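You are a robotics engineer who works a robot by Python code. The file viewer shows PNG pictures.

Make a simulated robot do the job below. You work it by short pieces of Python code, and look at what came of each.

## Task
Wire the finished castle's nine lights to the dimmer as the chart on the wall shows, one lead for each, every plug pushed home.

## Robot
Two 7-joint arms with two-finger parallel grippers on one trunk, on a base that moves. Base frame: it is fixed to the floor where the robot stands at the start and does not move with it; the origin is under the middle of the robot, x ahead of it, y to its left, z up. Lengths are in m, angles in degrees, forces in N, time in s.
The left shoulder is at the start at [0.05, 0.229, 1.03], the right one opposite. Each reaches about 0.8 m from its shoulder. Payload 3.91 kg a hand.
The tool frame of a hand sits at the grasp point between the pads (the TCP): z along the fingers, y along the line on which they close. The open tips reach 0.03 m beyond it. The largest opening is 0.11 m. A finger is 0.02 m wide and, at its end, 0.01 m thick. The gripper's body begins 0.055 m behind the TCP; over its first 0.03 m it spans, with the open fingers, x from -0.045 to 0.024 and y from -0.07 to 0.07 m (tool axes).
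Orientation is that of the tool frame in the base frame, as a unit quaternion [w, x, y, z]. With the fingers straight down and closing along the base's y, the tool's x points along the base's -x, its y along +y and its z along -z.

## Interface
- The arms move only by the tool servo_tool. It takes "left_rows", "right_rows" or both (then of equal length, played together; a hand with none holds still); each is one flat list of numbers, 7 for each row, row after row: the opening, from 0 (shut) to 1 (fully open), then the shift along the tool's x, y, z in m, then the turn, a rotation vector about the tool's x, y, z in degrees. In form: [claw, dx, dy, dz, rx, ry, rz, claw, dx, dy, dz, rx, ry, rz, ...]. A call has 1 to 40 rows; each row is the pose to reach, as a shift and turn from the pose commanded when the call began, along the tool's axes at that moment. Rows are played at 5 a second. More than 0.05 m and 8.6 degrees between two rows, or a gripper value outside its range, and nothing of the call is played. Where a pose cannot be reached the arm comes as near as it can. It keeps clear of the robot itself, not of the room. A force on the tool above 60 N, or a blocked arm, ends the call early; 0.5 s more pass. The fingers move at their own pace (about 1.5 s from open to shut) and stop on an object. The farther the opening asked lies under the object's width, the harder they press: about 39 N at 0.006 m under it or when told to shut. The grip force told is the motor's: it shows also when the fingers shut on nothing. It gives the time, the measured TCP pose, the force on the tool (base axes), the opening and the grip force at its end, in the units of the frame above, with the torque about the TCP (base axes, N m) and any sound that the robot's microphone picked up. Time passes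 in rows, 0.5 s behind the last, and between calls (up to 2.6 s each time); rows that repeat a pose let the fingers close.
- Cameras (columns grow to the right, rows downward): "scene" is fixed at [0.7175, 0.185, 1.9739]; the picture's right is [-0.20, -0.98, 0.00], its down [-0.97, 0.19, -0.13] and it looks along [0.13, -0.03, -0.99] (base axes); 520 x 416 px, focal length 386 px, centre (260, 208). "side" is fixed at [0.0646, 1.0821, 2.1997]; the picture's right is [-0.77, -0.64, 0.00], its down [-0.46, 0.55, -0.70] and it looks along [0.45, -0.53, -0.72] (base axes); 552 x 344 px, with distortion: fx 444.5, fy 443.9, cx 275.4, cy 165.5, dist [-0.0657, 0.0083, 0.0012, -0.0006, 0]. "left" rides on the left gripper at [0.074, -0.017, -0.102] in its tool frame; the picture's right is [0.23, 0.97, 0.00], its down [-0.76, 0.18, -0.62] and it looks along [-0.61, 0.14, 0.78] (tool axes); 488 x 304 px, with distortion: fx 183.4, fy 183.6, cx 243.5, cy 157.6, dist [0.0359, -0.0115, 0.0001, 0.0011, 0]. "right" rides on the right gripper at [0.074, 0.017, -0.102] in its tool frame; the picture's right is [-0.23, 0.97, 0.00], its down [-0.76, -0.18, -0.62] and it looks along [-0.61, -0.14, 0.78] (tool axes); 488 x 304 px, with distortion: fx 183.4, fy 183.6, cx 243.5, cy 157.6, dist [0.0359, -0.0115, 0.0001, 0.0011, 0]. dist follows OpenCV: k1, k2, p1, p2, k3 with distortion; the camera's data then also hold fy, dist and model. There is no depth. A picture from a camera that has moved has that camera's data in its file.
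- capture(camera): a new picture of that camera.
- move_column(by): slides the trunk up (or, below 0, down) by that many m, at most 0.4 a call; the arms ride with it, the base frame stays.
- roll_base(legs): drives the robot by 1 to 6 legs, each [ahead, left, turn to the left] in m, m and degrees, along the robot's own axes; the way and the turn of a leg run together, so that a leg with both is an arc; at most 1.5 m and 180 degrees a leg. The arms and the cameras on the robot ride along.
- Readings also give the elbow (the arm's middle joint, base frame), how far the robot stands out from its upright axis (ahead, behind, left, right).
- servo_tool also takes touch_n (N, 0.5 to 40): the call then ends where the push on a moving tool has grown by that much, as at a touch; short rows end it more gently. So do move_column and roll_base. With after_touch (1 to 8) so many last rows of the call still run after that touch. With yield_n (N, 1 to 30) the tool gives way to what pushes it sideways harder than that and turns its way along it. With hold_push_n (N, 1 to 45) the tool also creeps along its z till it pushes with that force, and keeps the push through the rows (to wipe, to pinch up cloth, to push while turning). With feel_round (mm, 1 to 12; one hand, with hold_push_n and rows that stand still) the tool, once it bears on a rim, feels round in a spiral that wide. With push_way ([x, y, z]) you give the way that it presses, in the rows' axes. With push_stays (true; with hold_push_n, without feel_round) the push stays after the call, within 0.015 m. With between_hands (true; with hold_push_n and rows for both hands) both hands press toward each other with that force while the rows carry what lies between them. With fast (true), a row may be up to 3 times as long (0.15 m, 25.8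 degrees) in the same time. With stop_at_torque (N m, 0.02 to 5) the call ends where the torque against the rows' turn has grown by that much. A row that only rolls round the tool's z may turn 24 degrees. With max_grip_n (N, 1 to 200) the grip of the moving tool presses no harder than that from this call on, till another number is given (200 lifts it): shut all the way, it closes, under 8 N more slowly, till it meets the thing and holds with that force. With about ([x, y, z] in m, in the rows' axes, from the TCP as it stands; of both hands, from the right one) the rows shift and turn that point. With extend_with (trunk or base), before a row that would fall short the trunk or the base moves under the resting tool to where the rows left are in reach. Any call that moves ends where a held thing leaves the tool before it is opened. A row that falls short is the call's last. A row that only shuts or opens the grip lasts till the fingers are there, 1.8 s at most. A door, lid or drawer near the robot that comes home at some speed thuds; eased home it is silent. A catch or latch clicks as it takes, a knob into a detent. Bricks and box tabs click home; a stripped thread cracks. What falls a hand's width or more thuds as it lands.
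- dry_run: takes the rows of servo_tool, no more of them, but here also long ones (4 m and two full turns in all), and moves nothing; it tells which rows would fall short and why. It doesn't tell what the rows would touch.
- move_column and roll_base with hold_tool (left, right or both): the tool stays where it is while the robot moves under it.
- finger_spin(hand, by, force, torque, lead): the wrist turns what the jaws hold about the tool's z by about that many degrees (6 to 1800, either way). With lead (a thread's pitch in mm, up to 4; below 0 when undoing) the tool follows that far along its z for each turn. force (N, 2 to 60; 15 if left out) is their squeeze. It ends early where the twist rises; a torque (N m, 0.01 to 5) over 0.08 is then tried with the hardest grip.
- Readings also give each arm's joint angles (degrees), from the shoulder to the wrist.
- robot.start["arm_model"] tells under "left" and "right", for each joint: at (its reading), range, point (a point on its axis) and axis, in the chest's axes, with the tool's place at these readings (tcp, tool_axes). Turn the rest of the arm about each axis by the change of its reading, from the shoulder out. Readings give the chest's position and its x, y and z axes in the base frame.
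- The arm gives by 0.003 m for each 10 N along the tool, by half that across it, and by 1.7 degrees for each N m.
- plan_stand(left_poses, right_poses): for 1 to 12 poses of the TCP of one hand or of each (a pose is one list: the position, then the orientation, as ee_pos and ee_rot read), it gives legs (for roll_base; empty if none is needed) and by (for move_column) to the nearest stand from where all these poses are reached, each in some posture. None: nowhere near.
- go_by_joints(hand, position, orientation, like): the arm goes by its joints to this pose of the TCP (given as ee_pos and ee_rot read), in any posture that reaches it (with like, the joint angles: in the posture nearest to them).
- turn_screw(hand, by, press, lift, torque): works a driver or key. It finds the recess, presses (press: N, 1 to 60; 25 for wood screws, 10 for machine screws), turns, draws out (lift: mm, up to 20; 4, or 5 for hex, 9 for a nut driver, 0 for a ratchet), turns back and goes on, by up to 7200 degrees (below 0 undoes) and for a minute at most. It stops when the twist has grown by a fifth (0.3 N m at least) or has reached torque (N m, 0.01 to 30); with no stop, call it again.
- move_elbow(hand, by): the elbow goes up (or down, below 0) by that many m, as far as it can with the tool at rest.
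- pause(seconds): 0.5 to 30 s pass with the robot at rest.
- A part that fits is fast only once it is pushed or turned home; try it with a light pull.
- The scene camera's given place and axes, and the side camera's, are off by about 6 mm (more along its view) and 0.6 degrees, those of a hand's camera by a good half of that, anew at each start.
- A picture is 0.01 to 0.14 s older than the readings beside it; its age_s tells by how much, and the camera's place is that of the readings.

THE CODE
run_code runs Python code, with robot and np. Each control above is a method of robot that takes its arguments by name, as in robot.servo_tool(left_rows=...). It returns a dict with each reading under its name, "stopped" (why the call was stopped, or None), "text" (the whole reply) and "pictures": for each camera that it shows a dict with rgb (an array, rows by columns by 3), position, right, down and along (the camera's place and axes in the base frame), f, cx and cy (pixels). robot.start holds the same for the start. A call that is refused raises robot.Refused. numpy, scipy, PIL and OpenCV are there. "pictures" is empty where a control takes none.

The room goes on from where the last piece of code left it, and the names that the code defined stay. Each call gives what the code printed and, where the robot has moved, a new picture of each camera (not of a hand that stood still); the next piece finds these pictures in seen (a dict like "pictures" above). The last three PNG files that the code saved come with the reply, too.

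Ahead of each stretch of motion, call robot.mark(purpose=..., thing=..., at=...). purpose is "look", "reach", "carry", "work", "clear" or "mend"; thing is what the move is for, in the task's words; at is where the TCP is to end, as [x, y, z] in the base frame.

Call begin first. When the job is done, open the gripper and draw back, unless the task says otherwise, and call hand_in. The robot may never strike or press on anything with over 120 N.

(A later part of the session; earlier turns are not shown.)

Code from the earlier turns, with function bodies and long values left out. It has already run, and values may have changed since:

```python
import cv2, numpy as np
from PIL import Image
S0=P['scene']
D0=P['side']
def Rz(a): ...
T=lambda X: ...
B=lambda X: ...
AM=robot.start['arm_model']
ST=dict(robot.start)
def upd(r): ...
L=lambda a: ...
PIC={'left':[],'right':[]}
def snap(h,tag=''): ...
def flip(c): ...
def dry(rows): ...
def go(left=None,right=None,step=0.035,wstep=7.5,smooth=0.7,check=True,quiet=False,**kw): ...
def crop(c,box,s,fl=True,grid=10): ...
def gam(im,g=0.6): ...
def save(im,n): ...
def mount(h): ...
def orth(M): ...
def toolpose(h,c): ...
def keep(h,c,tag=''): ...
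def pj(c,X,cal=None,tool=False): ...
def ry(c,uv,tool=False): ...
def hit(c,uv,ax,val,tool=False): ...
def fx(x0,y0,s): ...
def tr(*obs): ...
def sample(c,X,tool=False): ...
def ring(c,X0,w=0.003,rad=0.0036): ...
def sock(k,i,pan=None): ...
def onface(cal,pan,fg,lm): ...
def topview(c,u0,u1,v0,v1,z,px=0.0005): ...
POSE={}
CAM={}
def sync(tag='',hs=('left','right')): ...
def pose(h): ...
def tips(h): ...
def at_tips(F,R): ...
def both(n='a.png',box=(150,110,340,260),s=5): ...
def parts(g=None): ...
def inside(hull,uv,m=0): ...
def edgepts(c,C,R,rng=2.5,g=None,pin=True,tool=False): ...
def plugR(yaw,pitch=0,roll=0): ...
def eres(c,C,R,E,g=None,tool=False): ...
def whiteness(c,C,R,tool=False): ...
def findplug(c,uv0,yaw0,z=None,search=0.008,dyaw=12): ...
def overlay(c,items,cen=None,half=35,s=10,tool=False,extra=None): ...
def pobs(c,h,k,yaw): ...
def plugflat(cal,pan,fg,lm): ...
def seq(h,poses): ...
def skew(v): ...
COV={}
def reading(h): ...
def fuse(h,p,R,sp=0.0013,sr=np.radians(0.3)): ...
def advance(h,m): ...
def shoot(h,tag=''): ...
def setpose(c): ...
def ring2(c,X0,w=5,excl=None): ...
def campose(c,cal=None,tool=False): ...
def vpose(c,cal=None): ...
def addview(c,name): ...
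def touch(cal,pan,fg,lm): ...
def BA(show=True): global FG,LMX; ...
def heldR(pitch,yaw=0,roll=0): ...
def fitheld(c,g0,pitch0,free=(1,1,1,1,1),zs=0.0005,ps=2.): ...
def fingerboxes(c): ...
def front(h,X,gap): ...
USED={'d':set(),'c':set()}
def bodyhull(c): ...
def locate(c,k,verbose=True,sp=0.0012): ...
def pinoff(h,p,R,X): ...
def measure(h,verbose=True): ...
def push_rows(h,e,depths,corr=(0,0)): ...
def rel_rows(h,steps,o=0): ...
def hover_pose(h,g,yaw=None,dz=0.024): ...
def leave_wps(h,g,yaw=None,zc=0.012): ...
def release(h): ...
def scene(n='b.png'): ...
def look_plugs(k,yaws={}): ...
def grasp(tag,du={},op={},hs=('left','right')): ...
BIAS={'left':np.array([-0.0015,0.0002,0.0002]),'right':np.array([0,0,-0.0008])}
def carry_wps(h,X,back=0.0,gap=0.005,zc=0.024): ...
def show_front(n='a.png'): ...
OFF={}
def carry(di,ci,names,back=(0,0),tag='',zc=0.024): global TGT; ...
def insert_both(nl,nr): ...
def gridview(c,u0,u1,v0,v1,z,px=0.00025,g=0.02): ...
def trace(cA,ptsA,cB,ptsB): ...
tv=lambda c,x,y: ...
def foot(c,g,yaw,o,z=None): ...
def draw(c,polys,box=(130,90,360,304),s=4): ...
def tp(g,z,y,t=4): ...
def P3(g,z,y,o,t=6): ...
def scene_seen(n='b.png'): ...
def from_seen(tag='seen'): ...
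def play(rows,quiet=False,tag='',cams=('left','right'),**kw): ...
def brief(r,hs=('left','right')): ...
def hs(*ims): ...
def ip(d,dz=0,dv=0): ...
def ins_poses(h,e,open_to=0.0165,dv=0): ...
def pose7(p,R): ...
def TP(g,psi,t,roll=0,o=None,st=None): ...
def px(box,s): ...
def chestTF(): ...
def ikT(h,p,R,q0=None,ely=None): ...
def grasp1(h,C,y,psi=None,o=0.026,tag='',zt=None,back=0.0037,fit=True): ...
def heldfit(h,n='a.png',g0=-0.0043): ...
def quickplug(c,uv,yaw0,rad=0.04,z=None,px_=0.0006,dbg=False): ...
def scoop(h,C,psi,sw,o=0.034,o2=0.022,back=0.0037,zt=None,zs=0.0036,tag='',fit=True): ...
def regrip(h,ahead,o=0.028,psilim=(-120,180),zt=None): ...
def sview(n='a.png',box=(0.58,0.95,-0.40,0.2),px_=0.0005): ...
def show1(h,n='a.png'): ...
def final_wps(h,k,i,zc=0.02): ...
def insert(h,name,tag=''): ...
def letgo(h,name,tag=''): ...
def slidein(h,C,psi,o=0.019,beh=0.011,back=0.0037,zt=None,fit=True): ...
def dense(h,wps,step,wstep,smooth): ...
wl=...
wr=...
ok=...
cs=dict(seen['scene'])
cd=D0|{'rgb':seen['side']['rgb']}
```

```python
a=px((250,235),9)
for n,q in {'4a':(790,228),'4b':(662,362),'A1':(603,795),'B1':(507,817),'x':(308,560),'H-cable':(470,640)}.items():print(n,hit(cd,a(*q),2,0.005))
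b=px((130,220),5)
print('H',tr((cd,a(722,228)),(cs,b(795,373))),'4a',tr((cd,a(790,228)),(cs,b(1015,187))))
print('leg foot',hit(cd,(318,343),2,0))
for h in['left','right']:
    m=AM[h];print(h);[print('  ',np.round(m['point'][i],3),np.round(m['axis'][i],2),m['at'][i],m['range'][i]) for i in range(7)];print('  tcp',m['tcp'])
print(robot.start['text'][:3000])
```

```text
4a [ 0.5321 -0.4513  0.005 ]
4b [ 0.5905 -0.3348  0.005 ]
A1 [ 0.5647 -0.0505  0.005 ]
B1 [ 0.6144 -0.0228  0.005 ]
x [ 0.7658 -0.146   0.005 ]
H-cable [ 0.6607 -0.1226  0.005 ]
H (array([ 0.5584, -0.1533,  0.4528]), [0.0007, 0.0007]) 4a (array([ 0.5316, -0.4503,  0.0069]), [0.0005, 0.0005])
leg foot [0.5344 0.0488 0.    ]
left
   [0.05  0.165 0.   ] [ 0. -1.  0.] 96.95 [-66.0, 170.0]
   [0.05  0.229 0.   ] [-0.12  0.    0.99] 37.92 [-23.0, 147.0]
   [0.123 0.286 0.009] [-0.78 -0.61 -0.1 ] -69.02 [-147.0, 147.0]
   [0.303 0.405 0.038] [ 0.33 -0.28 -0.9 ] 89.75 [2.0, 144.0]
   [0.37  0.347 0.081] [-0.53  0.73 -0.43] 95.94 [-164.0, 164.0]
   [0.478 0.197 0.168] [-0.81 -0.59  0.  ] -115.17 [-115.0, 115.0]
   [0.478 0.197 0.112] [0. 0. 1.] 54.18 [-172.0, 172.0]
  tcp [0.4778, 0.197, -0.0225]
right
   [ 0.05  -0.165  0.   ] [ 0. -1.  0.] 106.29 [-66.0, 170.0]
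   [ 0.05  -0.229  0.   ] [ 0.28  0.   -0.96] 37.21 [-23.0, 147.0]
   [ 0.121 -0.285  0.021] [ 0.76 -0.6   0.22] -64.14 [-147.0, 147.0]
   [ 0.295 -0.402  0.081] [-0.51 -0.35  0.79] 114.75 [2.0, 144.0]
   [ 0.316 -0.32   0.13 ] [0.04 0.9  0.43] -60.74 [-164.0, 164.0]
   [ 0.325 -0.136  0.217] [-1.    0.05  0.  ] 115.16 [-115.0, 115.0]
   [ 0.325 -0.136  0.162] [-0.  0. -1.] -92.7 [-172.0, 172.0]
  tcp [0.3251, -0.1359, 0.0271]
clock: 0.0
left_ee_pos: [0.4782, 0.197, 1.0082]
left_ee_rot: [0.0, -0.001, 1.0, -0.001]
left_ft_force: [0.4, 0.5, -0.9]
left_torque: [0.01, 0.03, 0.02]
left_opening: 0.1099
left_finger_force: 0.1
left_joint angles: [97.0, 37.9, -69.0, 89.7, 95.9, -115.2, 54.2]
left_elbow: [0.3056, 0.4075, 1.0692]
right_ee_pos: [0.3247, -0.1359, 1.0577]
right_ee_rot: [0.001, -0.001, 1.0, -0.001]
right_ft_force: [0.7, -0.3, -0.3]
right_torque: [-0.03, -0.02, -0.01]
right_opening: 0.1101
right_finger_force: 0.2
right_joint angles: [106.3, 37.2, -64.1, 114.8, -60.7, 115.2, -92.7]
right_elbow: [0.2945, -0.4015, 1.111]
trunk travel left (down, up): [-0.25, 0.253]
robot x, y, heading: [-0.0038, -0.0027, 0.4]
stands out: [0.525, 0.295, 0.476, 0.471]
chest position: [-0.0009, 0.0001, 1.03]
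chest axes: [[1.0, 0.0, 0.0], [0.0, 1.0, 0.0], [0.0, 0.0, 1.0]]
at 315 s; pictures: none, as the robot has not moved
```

```python
def ps_(h,poses):
    r=robot.plan_stand(**{h+'_poses':[pose7(*p) for p in poses]});return r['text'] if isinstance(r,dict) else r
for z in(0.45,0.47,0.50):
    for h in('left',):
        print(z,h,ps_(h,[tp((0.560,-0.150),z,-125,7)]))
for z in(0.45,0.48):
    rows={'left':seq('left',[TP([0.8,-0.05,0.95],-20,7,0,0.02),TP([0.56,-0.1,0.95],-100,7,0,0.02),TP([0.56,-0.15,z],-125,7,0,0.02)])}
    print(z,dry(rows))
```

```text
0.45 left legs: [[-0.075, 0.0, 0.0]]
by: -0.3
0.47 left legs: [[-0.075, 0.0, 0.0]]
by: -0.3
0.5 left legs: [[-0.075, -0.075, 0.0]]
by: -0.2
0.45 left hand would fall short: row 3 (row 3: the arm would meet the robot's body; short by 0.081 m and 4.0 degrees; no clear posture reaches the last pose from here; it does with the base -0.071 m ahead and -0.071 to the left and the trunk moved by -0.15; with extend_with the robot looks for a place from which the rows are in reach)
0.48 left hand would fall short: row 3 (row 3: the arm would meet the robot's body; short by 0.054 m and 2.0 degrees; no clear posture reaches the last pose from here; it does with the base -0.1 m ahead and 0.0 to the left and the trunk moved by -0.15; with extend_with the robot looks for a place from which the rows are in reach)
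at 321 s; pictures: scene, side
```

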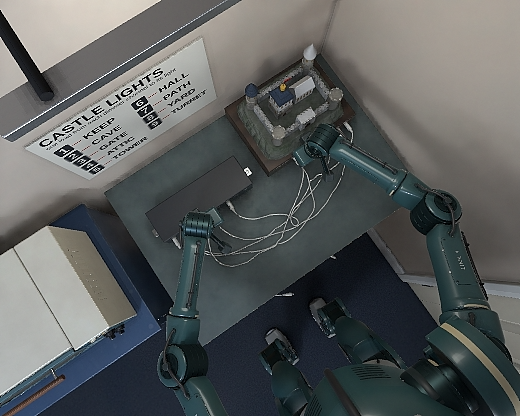

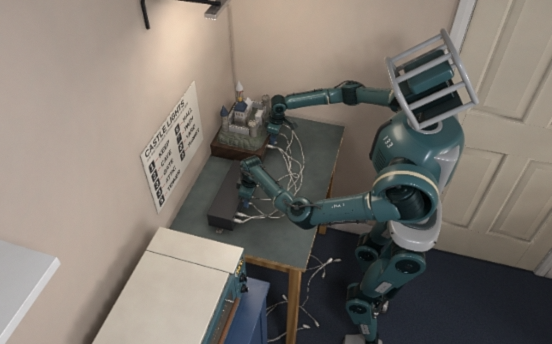

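```python
cs=dict(seen['scene']);cs['h']='scene';cd=D0|{'rgb':seen['side']['rgb']}
save(gam(hs(gridview(S0,-0.5,1.0,-0.8,0.9,0.0,px=0.002,g=0.1),gridview(D0,-0.5,1.0,-0.8,0.9,0.0,px=0.002,g=0.1)),0.6),'a.png')
save(gam(np.vstack([np.hstack([robot.start['pictures'][h]['rgb'] for h in['left','right']]),np.hstack([PIC['right'][-3]['rgb'],PIC['right'][-2]['rgb']])]),0.7),'b.png')
print(len(PIC['left']),len(PIC['right']))
```

```text
55 60
at 321 s; pictures: a.png, b.png
```

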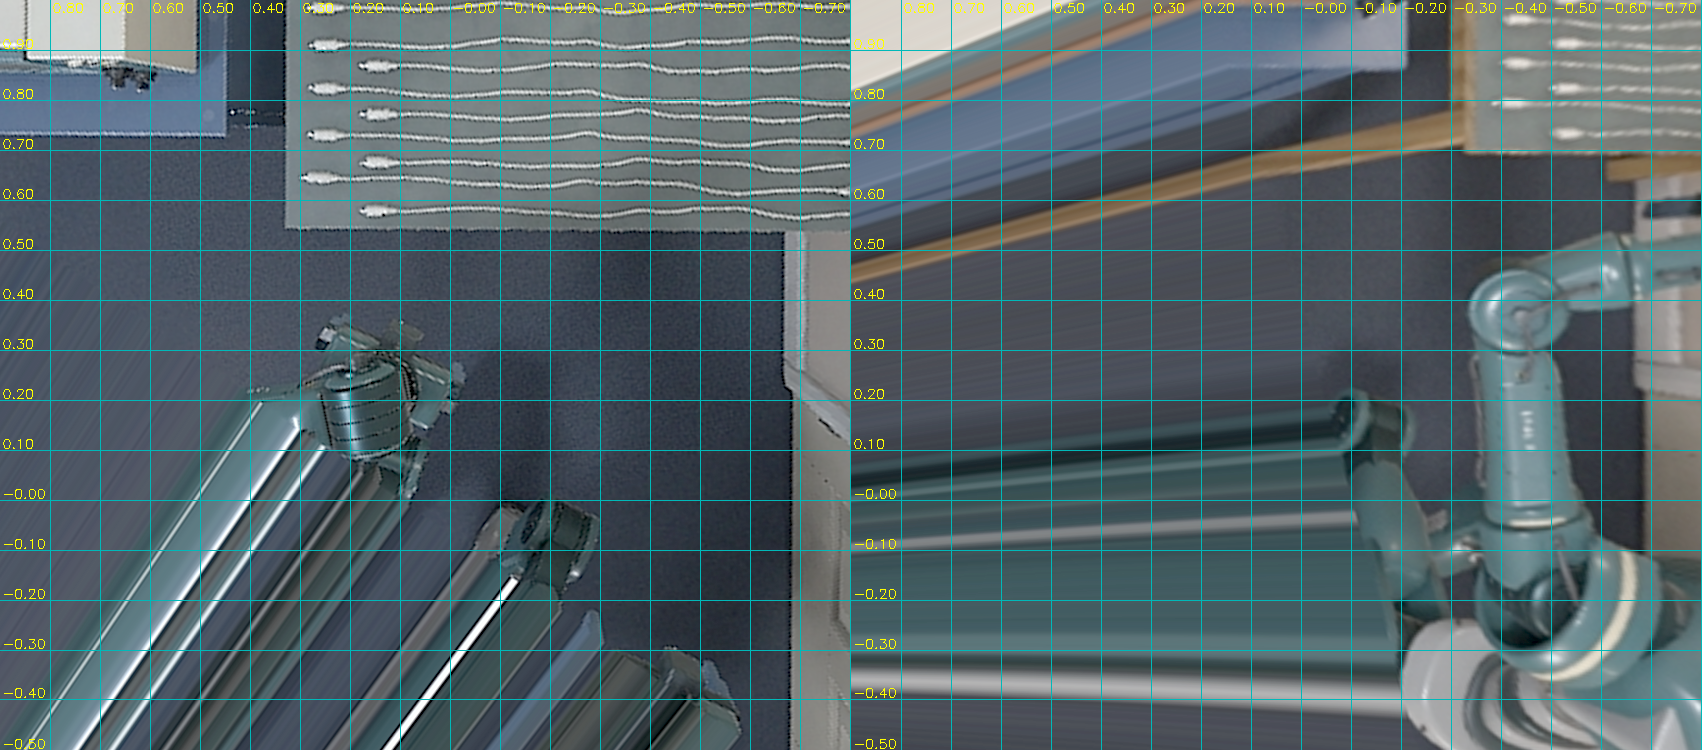

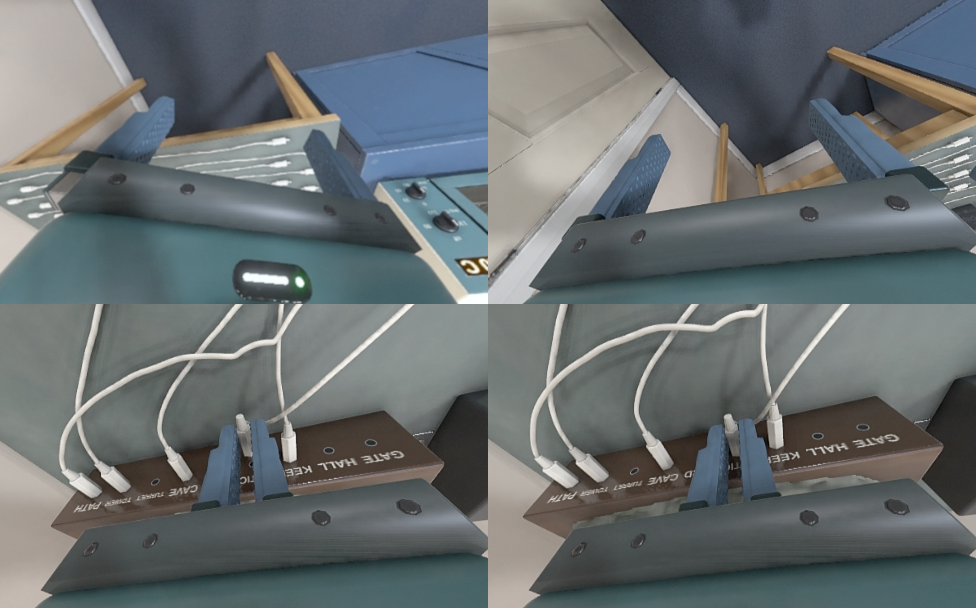

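```python
def basepose():
    c,A=chestTF();p=T(c);x=T(A[:,0]);return np.array([p[0],p[1],np.degrees(np.arctan2(x[1],x[0])),p[2]])
def reinit(sp=0.0012):
    for h in['left','right']:
        POSE[h]=reading(h);COV[h]=np.diag([sp**2]*3+[np.radians(0.3)**2]*3)
def leg_to(u,v,hd,frm=None):
    b=basepose() if frm is None else frm;th=np.radians((hd-b[2]+180)%360-180);d=(Rz(-np.radians(b[2]))@[u-b[0],v-b[1],0])
    k=1 if abs(th)<1e-4 else (th/2)/np.sin(th/2);d=Rz(-th/2)@d*k
    return [float(d[0]),float(d[1]),float(np.degrees(th))]
def status(r):
    print('t',r.get('clock'),'stopped',r.get('stopped'),'base',np.round(basepose(),3),'out',r.get('stands out'),'heard',r.get('heard'),r.get('trunk travel left (down, up)'))
    for h in['left','right']:print('  ',h,np.round(tips(h),3),'elbow',np.round(T(ST[h+'_elbow']),2),'q',np.round(ST[h+'_joint angles']).astype(int),'F',np.round(T(ST[h+'_ft_force']),1),ST[h+'_opening'])
def drive(*goals,**kw):
    legs=[];b=basepose()
    for g in goals:legs.append(leg_to(*g,frm=b));b=np.array(g)
    r=upd(robot.roll_base(legs=legs,**kw));reinit();status(r);return r
def column(by):
    r=upd(robot.move_column(by=float(by)));reinit();status(r);return r
def rob(x,y,z,b=None):
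    b=basepose() if b is None else b;return np.array([b[0],b[1],0])+Rz(np.radians(b[2]))@[x,y,z]
print(basepose())
wps={}
for h,g in(('left',[0.71,0.04,1.0]),('right',[0.73,-0.32,0.97])):
    p0,R0=POSE[h];wps[h]=[(p0+[-0.003,0,0.024],R0,None,0.014),(p0+[-0.04,0,0.06],R0,0.03),TP(g,0,22,0,0.03)]
robot.mark(purpose="clear",thing="plugs in channel 4 and ATTIC",at=L(B(wps['right'][-1][0])))
r=go(**wps,cams=())
if not r['stopped']:
    robot.mark(purpose="mend",thing="leads on the floor: stand beside them",at=L(B(rob(0.41,-0.21,1.0,b=[0.11,-0.10,90]))))
    r=drive((0.11,-0.10,90))
```

```text
[ 0.3177 -0.1158 -0.2419  1.2576]
t=325.3 stopped=None
 left tips=[0.7101 0.0403 0.9998] rd-est=[ 0.4  0.9 -0.7] F=[-1.1  0.6 -0.3] open=0.0295 grip=0.1 elbow=[0.56 0.33 1.13] q=[  54   47  -65  134   49 -100   75]
 right tips=[ 0.7298 -0.32    0.9701] rd-est=[-0.7  0.1  0.3] F=[-0.1  0.   0.2] open=0.0289 grip=0.0 elbow=[ 0.52 -0.59  1.15] q=[ 52  56 -66 130  48 -88  68]
 {'stops so far': '1, the hardest at 88 N'}
t 329.8 stopped None base [ 0.11  -0.099 89.735  1.259] out [0.423, 0.295, 0.51, 0.54] heard None [-0.479, 0.024]
   left [-0.046  0.295  1.   ] elbow [-0.33  0.14  1.14] q [  54   47  -65  134   49 -100   75] F [-1.2 -0.9  0. ] 0.0295
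   right [0.315 0.314 0.97 ] elbow [0.59 0.1  1.15] q [ 52  56 -66 130  48 -88  67] F [ 1.   0.  -0.6] 0.0289
at 330 s; pictures: scene, right, left, side
```

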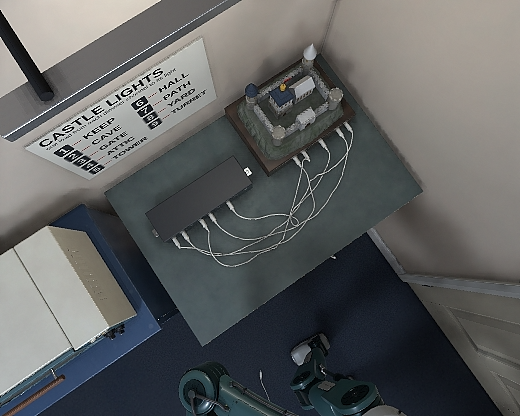

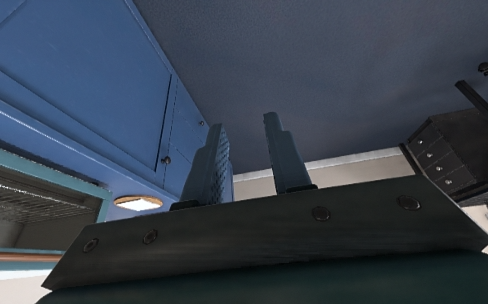

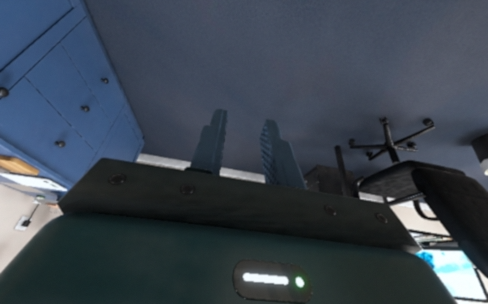

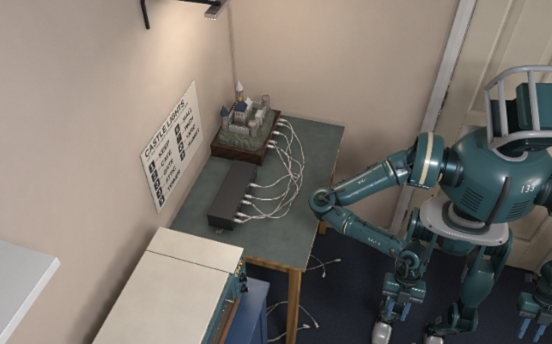

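```python
from_seen();cs=dict(seen['scene']);cs['h']='scene';cd=D0|{'rgb':seen['side']['rgb']}
save(gam(crop(cd,(250,235,480,344),6,False),0.5),'a.png')
save(gam(crop(cs,(170,320,400,416),6,False),0.5),'b.png')
print(hit(cs,(261,374),2,0.005))
```

```text
[0.2748 0.1661 0.005 ]
at 330 s; pictures: a.png, b.png
```

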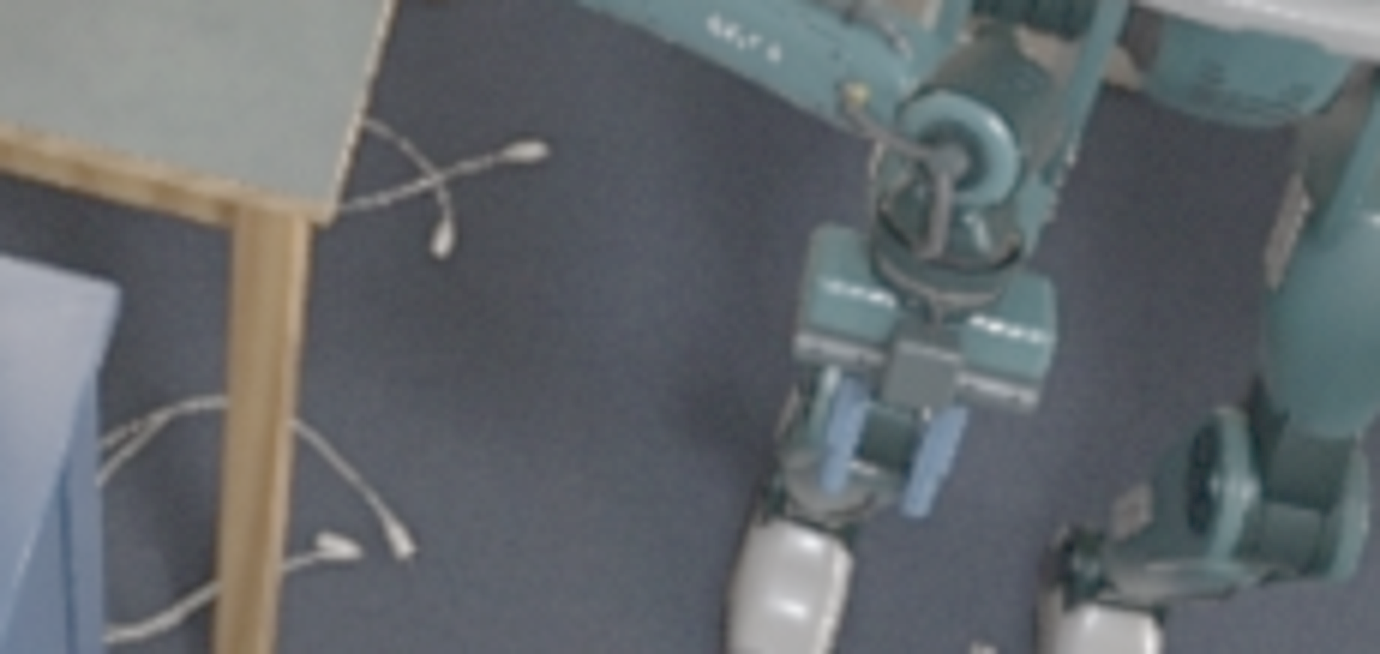

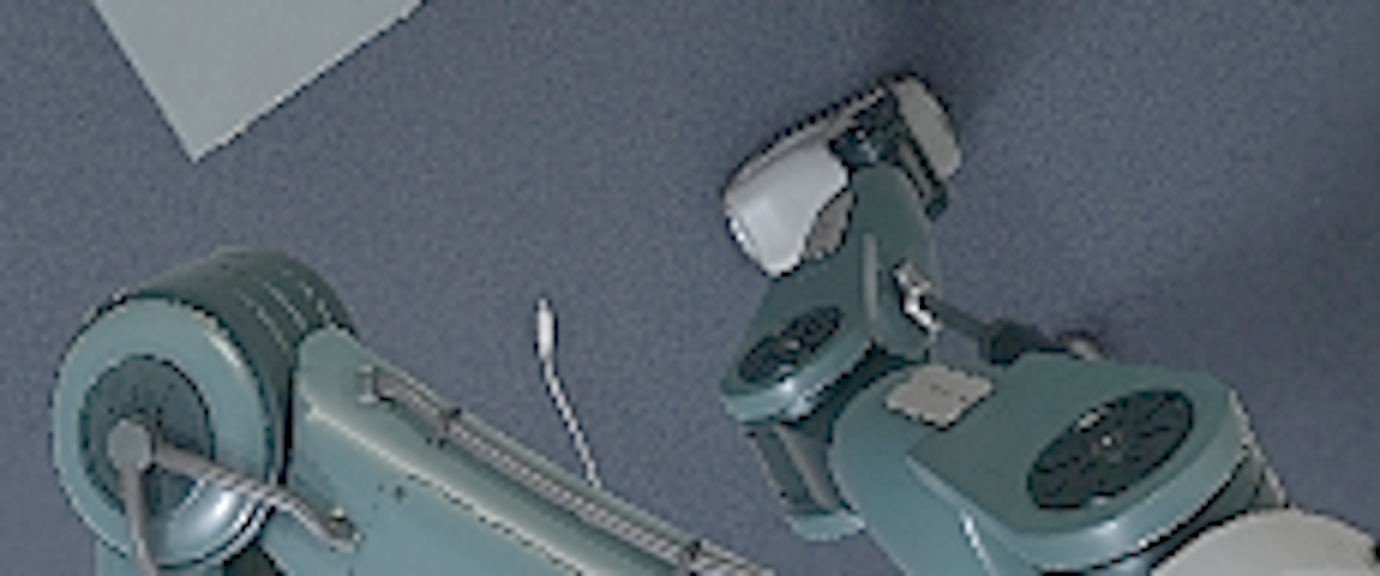

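```python
hd=basepose()[2]
wr=[TP(rob(0.44,-0.14,0.92),hd,-5,0,0.04),TP(rob(0.39,-0.04,0.84),hd,-32,0,0.05)]
print(ikT('right',*wr[-1][:2]))
robot.mark(purpose="mend",thing="lead hanging from the base",at=L(B(wr[-1][0]-[0,0,0.4])))
r=go(right=wr,cams=())
el=T(ST['right_elbow'])
if not r['stopped'] and el[0]<0.52:
    r=column(-0.4)
```

```text
(array([  51.,    7.,  -66.,   61.,   72., -106.,   50.]), np.float64(0.0), np.float64(0.0), array([0.36, 0.19, 1.07]))
t=334.1 stopped=None
 right tips=[0.1522 0.2911 0.8405] rd-est=[0.  0.2 0.5] F=[0.4 0.1 0. ] open=0.0491 grip=0.0 elbow=[0.37 0.2  1.08] q=[  53    8  -71   61   76 -104   51]
 {'stops so far': '1, the hardest at 88 N'}
t 339.9 stopped None base [ 0.11  -0.098 89.704  0.858] out [0.564, 0.295, 0.51, 0.327] heard None [-0.079, 0.424]
   left [-0.046  0.295  0.6  ] elbow [-0.33  0.14  0.74] q [  54   47  -64  134   49 -100   75] F [ 0.2 -0.7 -0.5] 0.0295
   right [0.153 0.291 0.442] elbow [0.37 0.2  0.68] q [  54    8  -72   62   78 -103   51] F [ 0.3 -0.   0.7] 0.0491
at 340 s; pictures: scene, right, left, side
```

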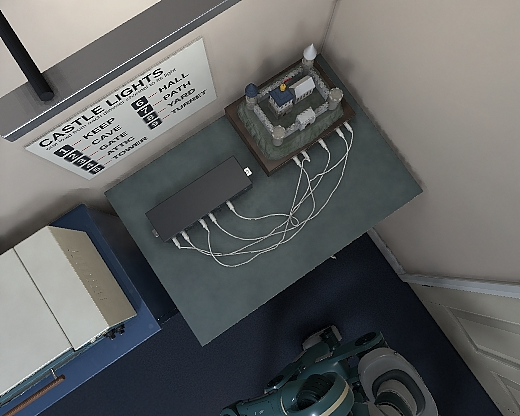

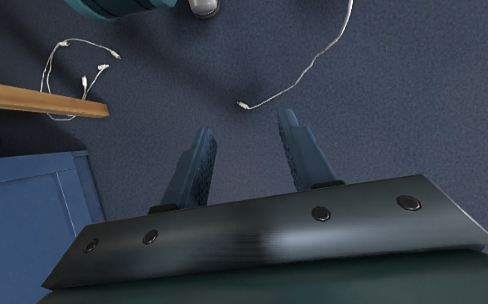

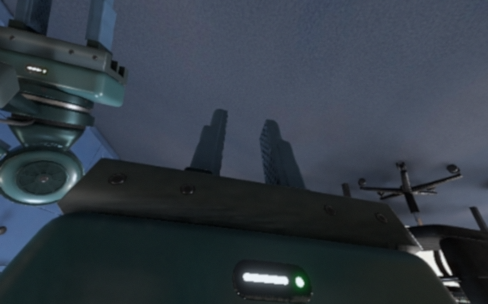

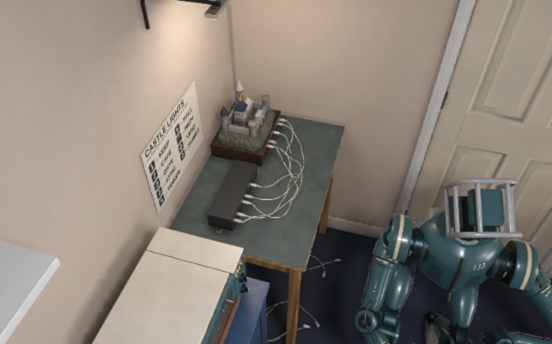

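```python
from_seen();c=CAM['right']
save(gam(crop(c,(220,0,400,130),7,False),0.7),'a.png')
save(gam(gridview(c,0.45,0.95,-0.25,0.25,0.003,px=0.0006,g=0.05),0.7),'b.png')
b=basepose()
def torob(X,b=None):
    b=basepose() if b is None else b;return Rz(-np.radians(b[2]))@(np.array(X)-[b[0],b[1],0])
o,_=ry(c,(243,157));print('cam',torob(o))
for uv in[(243,105),(270,98),(297,82),(312,62),(330,45),(345,28),(352,1)]:
    out=[]
    for z in(0.0,0.1,0.2,0.3,0.35,0.4,0.45):
        X=torob(hit(c,uv,2,z));out.append('%.2f:(%.3f,%.3f r%.3f)'%(z,X[0],X[1],np.hypot(X[0],X[1])))
    print(uv,' '.join(out))
```

```text
cam [ 0.3969 -0.0244  0.5838]
(243, 105) 0.00:(0.296,-0.080 r0.307) 0.10:(0.313,-0.071 r0.321) 0.20:(0.331,-0.061 r0.336) 0.30:(0.348,-0.052 r0.352) 0.35:(0.356,-0.047 r0.360) 0.40:(0.365,-0.042 r0.368) 0.45:(0.374,-0.037 r0.376)
(270, 98) 0.00:(0.294,0.004 r0.294) 0.10:(0.311,-0.001 r0.311) 0.20:(0.329,-0.005 r0.329) 0.30:(0.347,-0.010 r0.347) 0.35:(0.356,-0.013 r0.356) 0.40:(0.364,-0.015 r0.365) 0.45:(0.373,-0.018 r0.374)
(297, 82) 0.00:(0.267,0.089 r0.281) 0.10:(0.289,0.069 r0.297) 0.20:(0.311,0.050 r0.315) 0.30:(0.334,0.031 r0.335) 0.35:(0.345,0.021 r0.345) 0.40:(0.356,0.011 r0.356) 0.45:(0.367,0.002 r0.367)
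(312, 62) 0.00:(0.223,0.138 r0.262) 0.10:(0.252,0.110 r0.275) 0.20:(0.282,0.082 r0.294) 0.30:(0.312,0.054 r0.317) 0.35:(0.327,0.040 r0.330) 0.40:(0.342,0.027 r0.343) 0.45:(0.357,0.013 r0.357)
(330, 45) 0.00:(0.191,0.190 r0.269) 0.10:(0.226,0.154 r0.273) 0.20:(0.261,0.117 r0.286) 0.30:(0.297,0.080 r0.307) 0.35:(0.314,0.062 r0.320) 0.40:(0.332,0.043 r0.335) 0.45:(0.350,0.025 r0.350)
(345, 28) 0.00:(0.158,0.233 r0.282) 0.10:(0.199,0.189 r0.275) 0.20:(0.240,0.145 r0.280) 0.30:(0.281,0.101 r0.298) 0.35:(0.301,0.079 r0.311) 0.40:(0.322,0.057 r0.327) 0.45:(0.342,0.035 r0.344)
(352, 1) 0.00:(0.097,0.258 r0.276) 0.10:(0.148,0.210 r0.257) 0.20:(0.200,0.161 r0.257) 0.30:(0.251,0.113 r0.275) 0.35:(0.277,0.089 r0.291) 0.40:(0.302,0.065 r0.309) 0.45:(0.328,0.040 r0.331)
at 340 s; pictures: a.png, b.png
```

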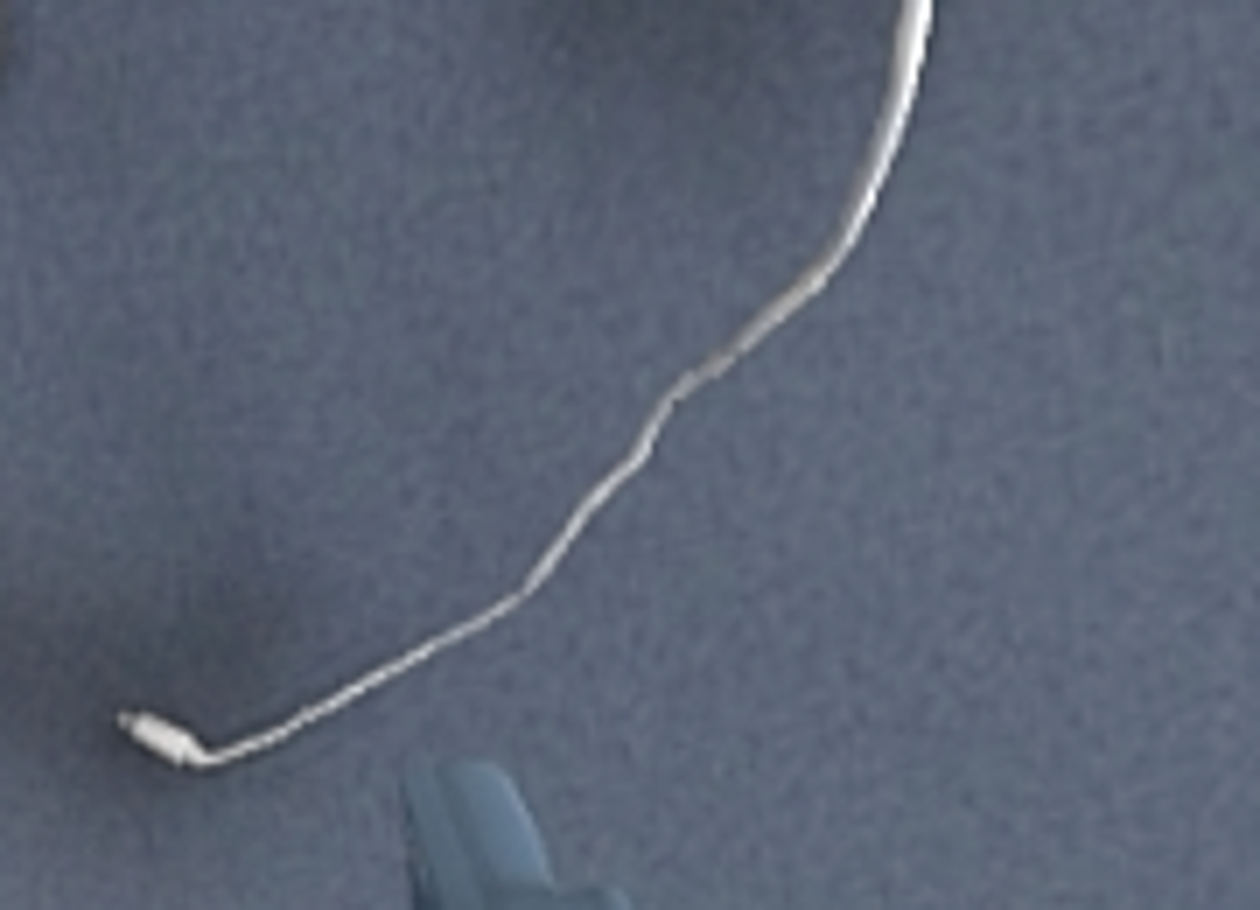

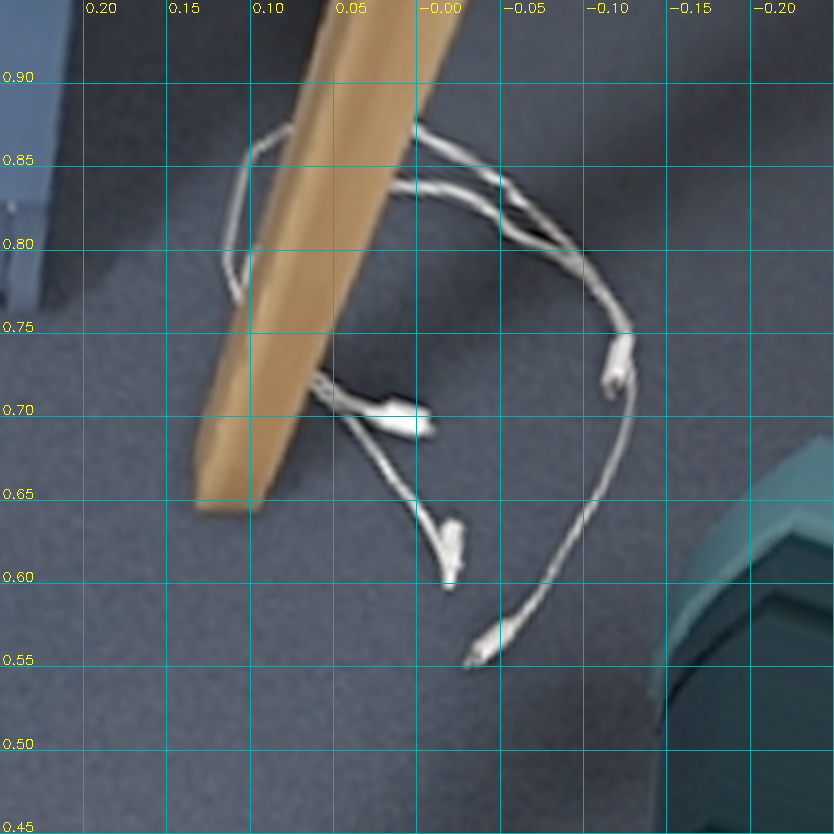

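```python
hd=basepose()[2]
def RP(x,y,z,ps,t,o=0.04,st=None): return TP(rob(x,y,z),hd+ps,t,0,o,st)
wl=[TP(rob(0.38,0.25,0.68),hd,22,0,0.03)]
w=[RP(0.38,0.035,0.38,-15,-38)]+[RP(x,0.06+(0.31-x)*0.3,0.36,-15,-38) for x in(0.33,0.32,0.31,0.30,0.29,0.28,0.27,0.25)]
rl=seq('left',wl*len(w))
print(dry({'right':seq('right',w),'left':rl}))
```

```text
right hand would fall short: row 4, 5, 6, 7, 8, 9 (row 4: the arm would meet the robot's body; short by 0.005 m and 0.0 degrees; no clear posture reaches the last pose from here; it does with the base -0.071 m ahead and 0.071 to the left; with extend_with the robot looks for a place from which the rows are in reach)
at 344 s; pictures: scene, side
```

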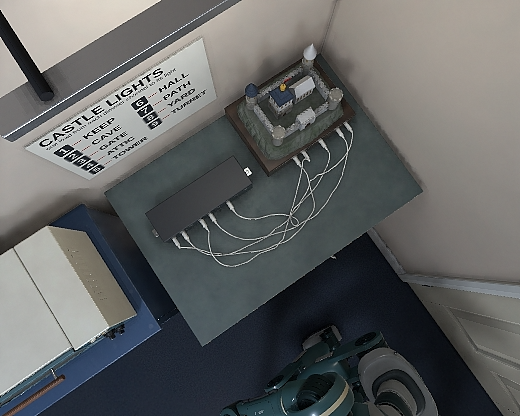

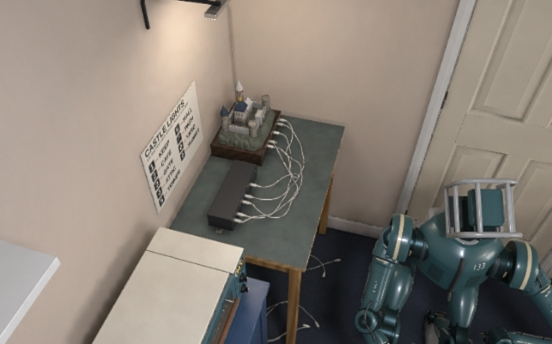

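```python
robot.mark(purpose="mend",thing="lead hanging from the base: make it trail clear",at=L(B(rob(0.23,-0.04,0.39))))
r=drive((0.11,-0.26,90))
if not r['stopped']:
    c1=shoot('right');setpose(c1)
    r=column(ST['trunk travel left (down, up)'][0])
```

```text
t 347.2 stopped None base [ 0.11  -0.261 90.102  0.859] out [0.564, 0.295, 0.51, 0.327] heard None [-0.079, 0.424]
   left [-0.048  0.132  0.6  ] elbow [-0.33 -0.02  0.73] q [  54   47  -65  134   49 -100   75] F [ 0.1 -0.3 -0.3] 0.0295
   right [0.15  0.129 0.441] elbow [0.36 0.04 0.68] q [  54    8  -72   61   78 -103   51] F [ 0.3 -0.8 -0.6] 0.0491
t 349.8 stopped None base [ 0.11  -0.261 90.104  0.78 ] out [0.564, 0.295, 0.51, 0.327] heard None [0.0, 0.503]
   left [-0.049  0.13   0.521] elbow [-0.34 -0.02  0.65] q [  54   47  -64  134   49 -100   75] F [-0.4 -0.   0.5] 0.0295
   right [0.148 0.13  0.363] elbow [0.37 0.04 0.6 ] q [  54    8  -72   62   78 -103   51] F [-1.   1.1 -1.3] 0.0491
at 350 s; pictures: scene, right, left, side
```

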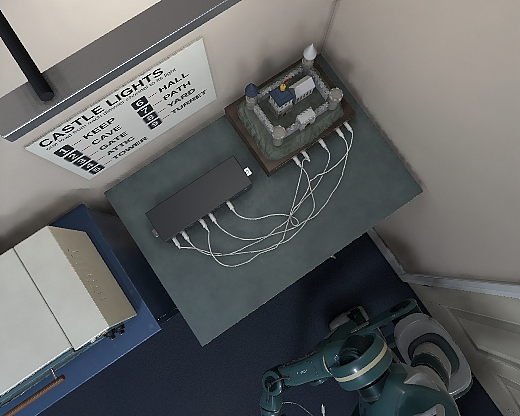

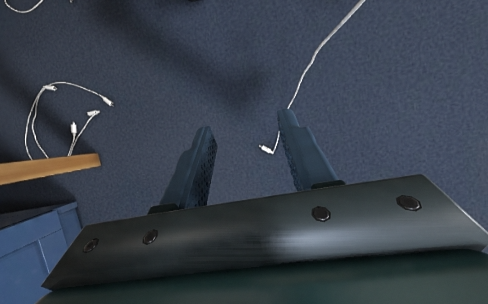

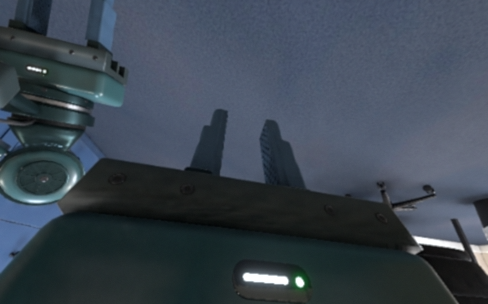

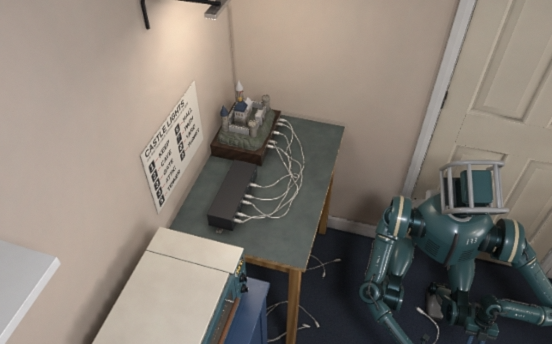

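```python
from_seen();c2=CAM['right'];cs=dict(seen['scene']);cs['h']='scene';cd=D0|{'rgb':seen['side']['rgb']}
save(gam(hs(crop(c1,(240,0,380,170),5,False),crop(c2,(240,0,380,170),5,False)),0.7),'a.png')
save(gam(hs(crop(cd,(400,295,460,344),12,False),crop(cs,(270,386,340,416),10,False)),0.6),'b.png')
```

```text
at 350 s; pictures: a.png, b.png
```

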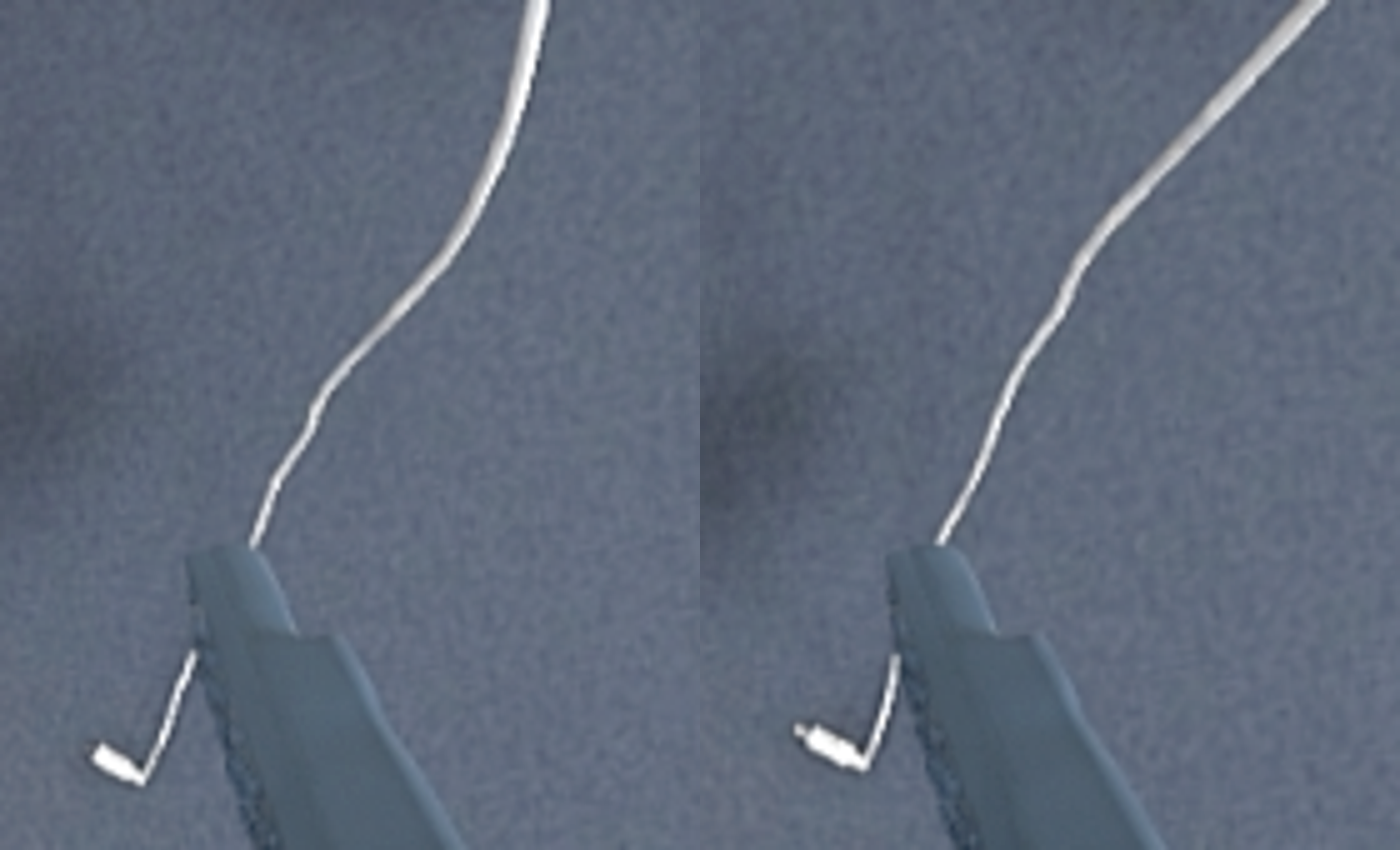

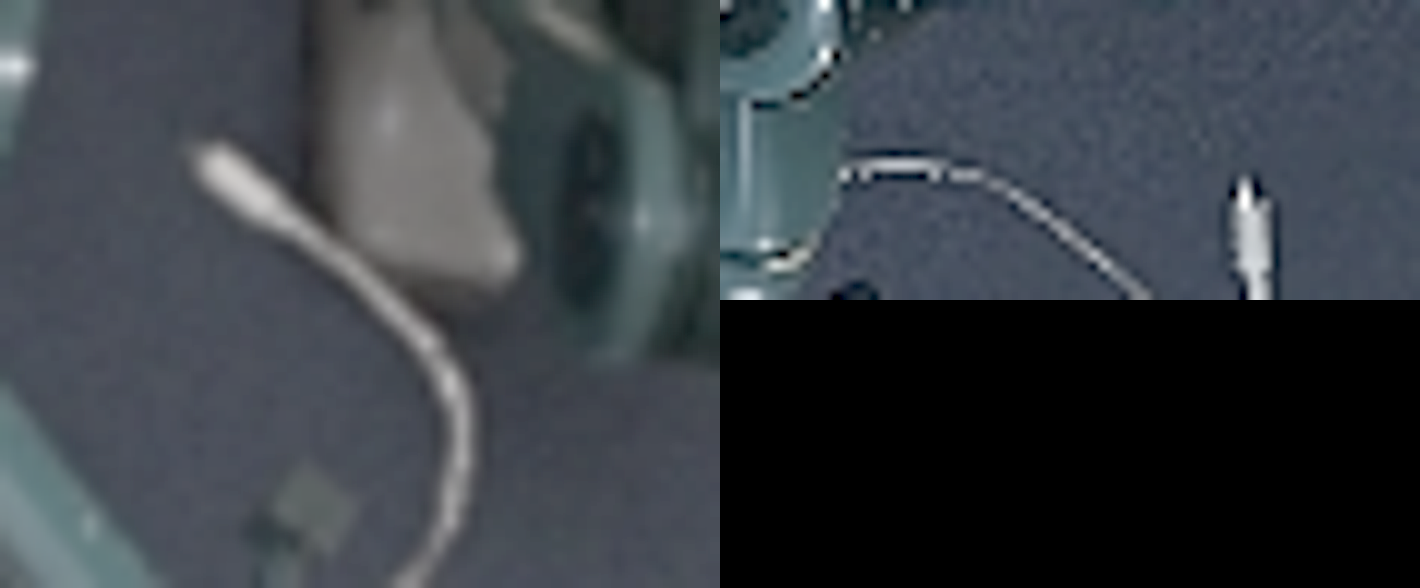

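```python
def curve(pts,n=200):
    P=np.array(pts,float);s=np.r_[0,np.cumsum(np.linalg.norm(np.diff(P,axis=0),axis=1))];t=np.linspace(0,s[-1],n)
    return np.column_stack([np.interp(t,s,P[:,k]) for k in range(2)])
def match(cA,ptsA,cB,ptsB,zr=(0,0.5)):
    Q=curve(ptsB);out=[]
    for uv in ptsA:
        zs=np.arange(*zr,0.002);X=np.array([hit(cA,uv,2,z) for z in zs]);U=pj(cB,X)
        D=np.linalg.norm(U[:,None]-Q[None],axis=2).min(1);k=D.argmin();out.append((X[k],D[k]))
    return out
a=px((240,0),5);s_=px((270,386),10);d_=px((400,295),12)
R2=[a(x-700,y) for x,y in[(1312,2),(1210,115),(1110,225),(1075,272),(1060,310),(1020,365),(985,455),(940,543),(897,657),(866,767)]]
R1=[a(x,y) for x,y in[(538,2),(520,90),(490,180),(447,260),(385,328),(328,390),(310,428),(277,480),(252,545),(194,652),(145,780)]]
SC=[s_(x-720,y) for x,y in[(845,173),(890,163),(940,170),(990,181),(1060,228),(1150,297)]]
for (X,e),(X2,e2) in zip(match(c2,R2,cs,SC),match(c2,R2,c1,R1)):
    r_=torob(X);r2=torob(X2);print(np.round(r_,3),round(np.hypot(*r_[:2]),3),round(e,1),'|',np.round(r2,3),round(np.hypot(*r2[:2]),3),round(e2,1))
print('top plug',torob(tr((cd,d_(235,182)),(cs,s_(530,235)))[0]),'floor plug',torob(hit(c2,a(135,748),2,0.005)))
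```

```text
[0.308 0.07  0.328] 0.316 17.4 | [0.334 0.043 0.38 ] 0.337 0.1
[0.303 0.071 0.288] 0.311 12.9 | [0.343 0.031 0.38 ] 0.344 0.1
[0.303 0.063 0.246] 0.309 6.7 | [ 0.373 -0.001  0.438] 0.373 1.1
[0.305 0.059 0.228] 0.311 3.9 | [0.37  0.001 0.422] 0.37 1.9
[0.309 0.058 0.212] 0.314 2.1 | [0.367 0.005 0.404] 0.367 1.4
[0.316 0.049 0.194] 0.32 0.1 | [0.357 0.013 0.35 ] 0.357 2.5
[0.33  0.045 0.138] 0.333 0.1 | [0.305 0.071 0.   ] 0.313 1.1
[0.351 0.032 0.074] 0.352 0.0 | [0.343 0.042 0.   ] 0.345 2.2
[0.396 0.01  0.008] 0.397 0.0 | [ 0.397 -0.002  0.18 ] 0.397 0.2
[ 0.448 -0.017  0.034] 0.448 7.2 | [ 0.407 -0.022  0.412] 0.408 0.1
top plug [ 0.2446 -0.0379  0.452 ] floor plug [ 0.4378 -0.0308  0.005 ]
at 350 s; pictures: none, as the robot has not moved
```

```python
hd=basepose()[2]
w=[RP(0.40,-0.06,0.52,-20,-10,0.024),RP(0.33,-0.05,0.53,-70,7,0.024)]+[RP(0.247,-0.035,z,-112,7,0.024) for z in(0.53,0.50,0.48,0.47,0.465,0.46,0.455,0.45,0.445)]
wl=[RP(0.38,0.28,0.60,0,22,0.03)]
print(dry({'right':seq('right',w),'left':seq('left',wl*len(w))}))
print(ikT('right',*w[5][:2]))
```

```text
right hand would fall short: row 3, 4, 5, 6, 7, 8, 9, 10, 11 (row 3: the arm would meet the robot's body; short by 0.013 m and 7.0 degrees; no clear posture reaches the last pose from here; it does with the base -0.1 m ahead and 0.0 to the left; with extend_with the robot looks for a place from which the rows are in reach)
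(array([  12.,   17.,  -51.,  133.,   24., -113.,  170.]), np.float64(0.0458), np.float64(19.5), array([ 0.41, -0.14,  0.49]))
at 354 s; pictures: scene, side
```

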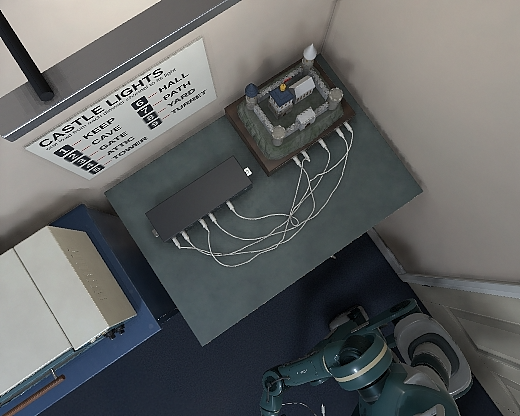

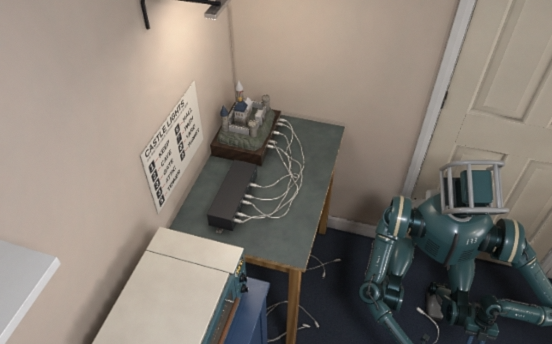

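```python
zs=(0.52,0.49,0.475,0.465,0.46,0.455,0.45,0.445)
w=[RP(0.38,-0.04,0.52,0,-30,0.024)]+[RP(0.262,-0.01,z,20,-20,0.024) for z in zs]
print(dry({'right':seq('right',w),'left':seq('left',wl*len(w))}))
w=[RP(0.38,0.10,0.54,-40,10,0.024),RP(0.33,0.03,0.54,-100,7,0.024)]+[RP(0.249,-0.03,z,-115,7,0.024) for z in zs]
wr=[RP(0.35,-0.28,0.42,0,-20,0.04)]
print(dry({'left':seq('left',w),'right':seq('right',wr*len(w))}))
print(ikT('left',*w[5][:2]))
```

```text
right hand would fall short: row 8, 9 (row 8: the arm would meet the robot's body; short by 0.004 m and 0.0 degrees; no clear posture reaches the last pose from here; it does with the base -0.071 m ahead and 0.071 to the left; with extend_with the robot looks for a place from which the rows are in reach)
left hand would fall short: row 5, 6, 7, 8, 9, 10 (row 5: the arm would meet the robot's body; short by 0.018 m and 0.0 degrees; no clear posture reaches the last pose from here; it does with the base -0.071 m ahead and 0.071 to the left; with extend_with the robot looks for a place from which the rows are in reach)
(array([ 61.,  14., -86., 122.,  65., -94., -10.]), np.float64(0.0), np.float64(0.0), array([-0.18,  0.06,  0.63]))
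at 359 s; pictures: scene, side
```

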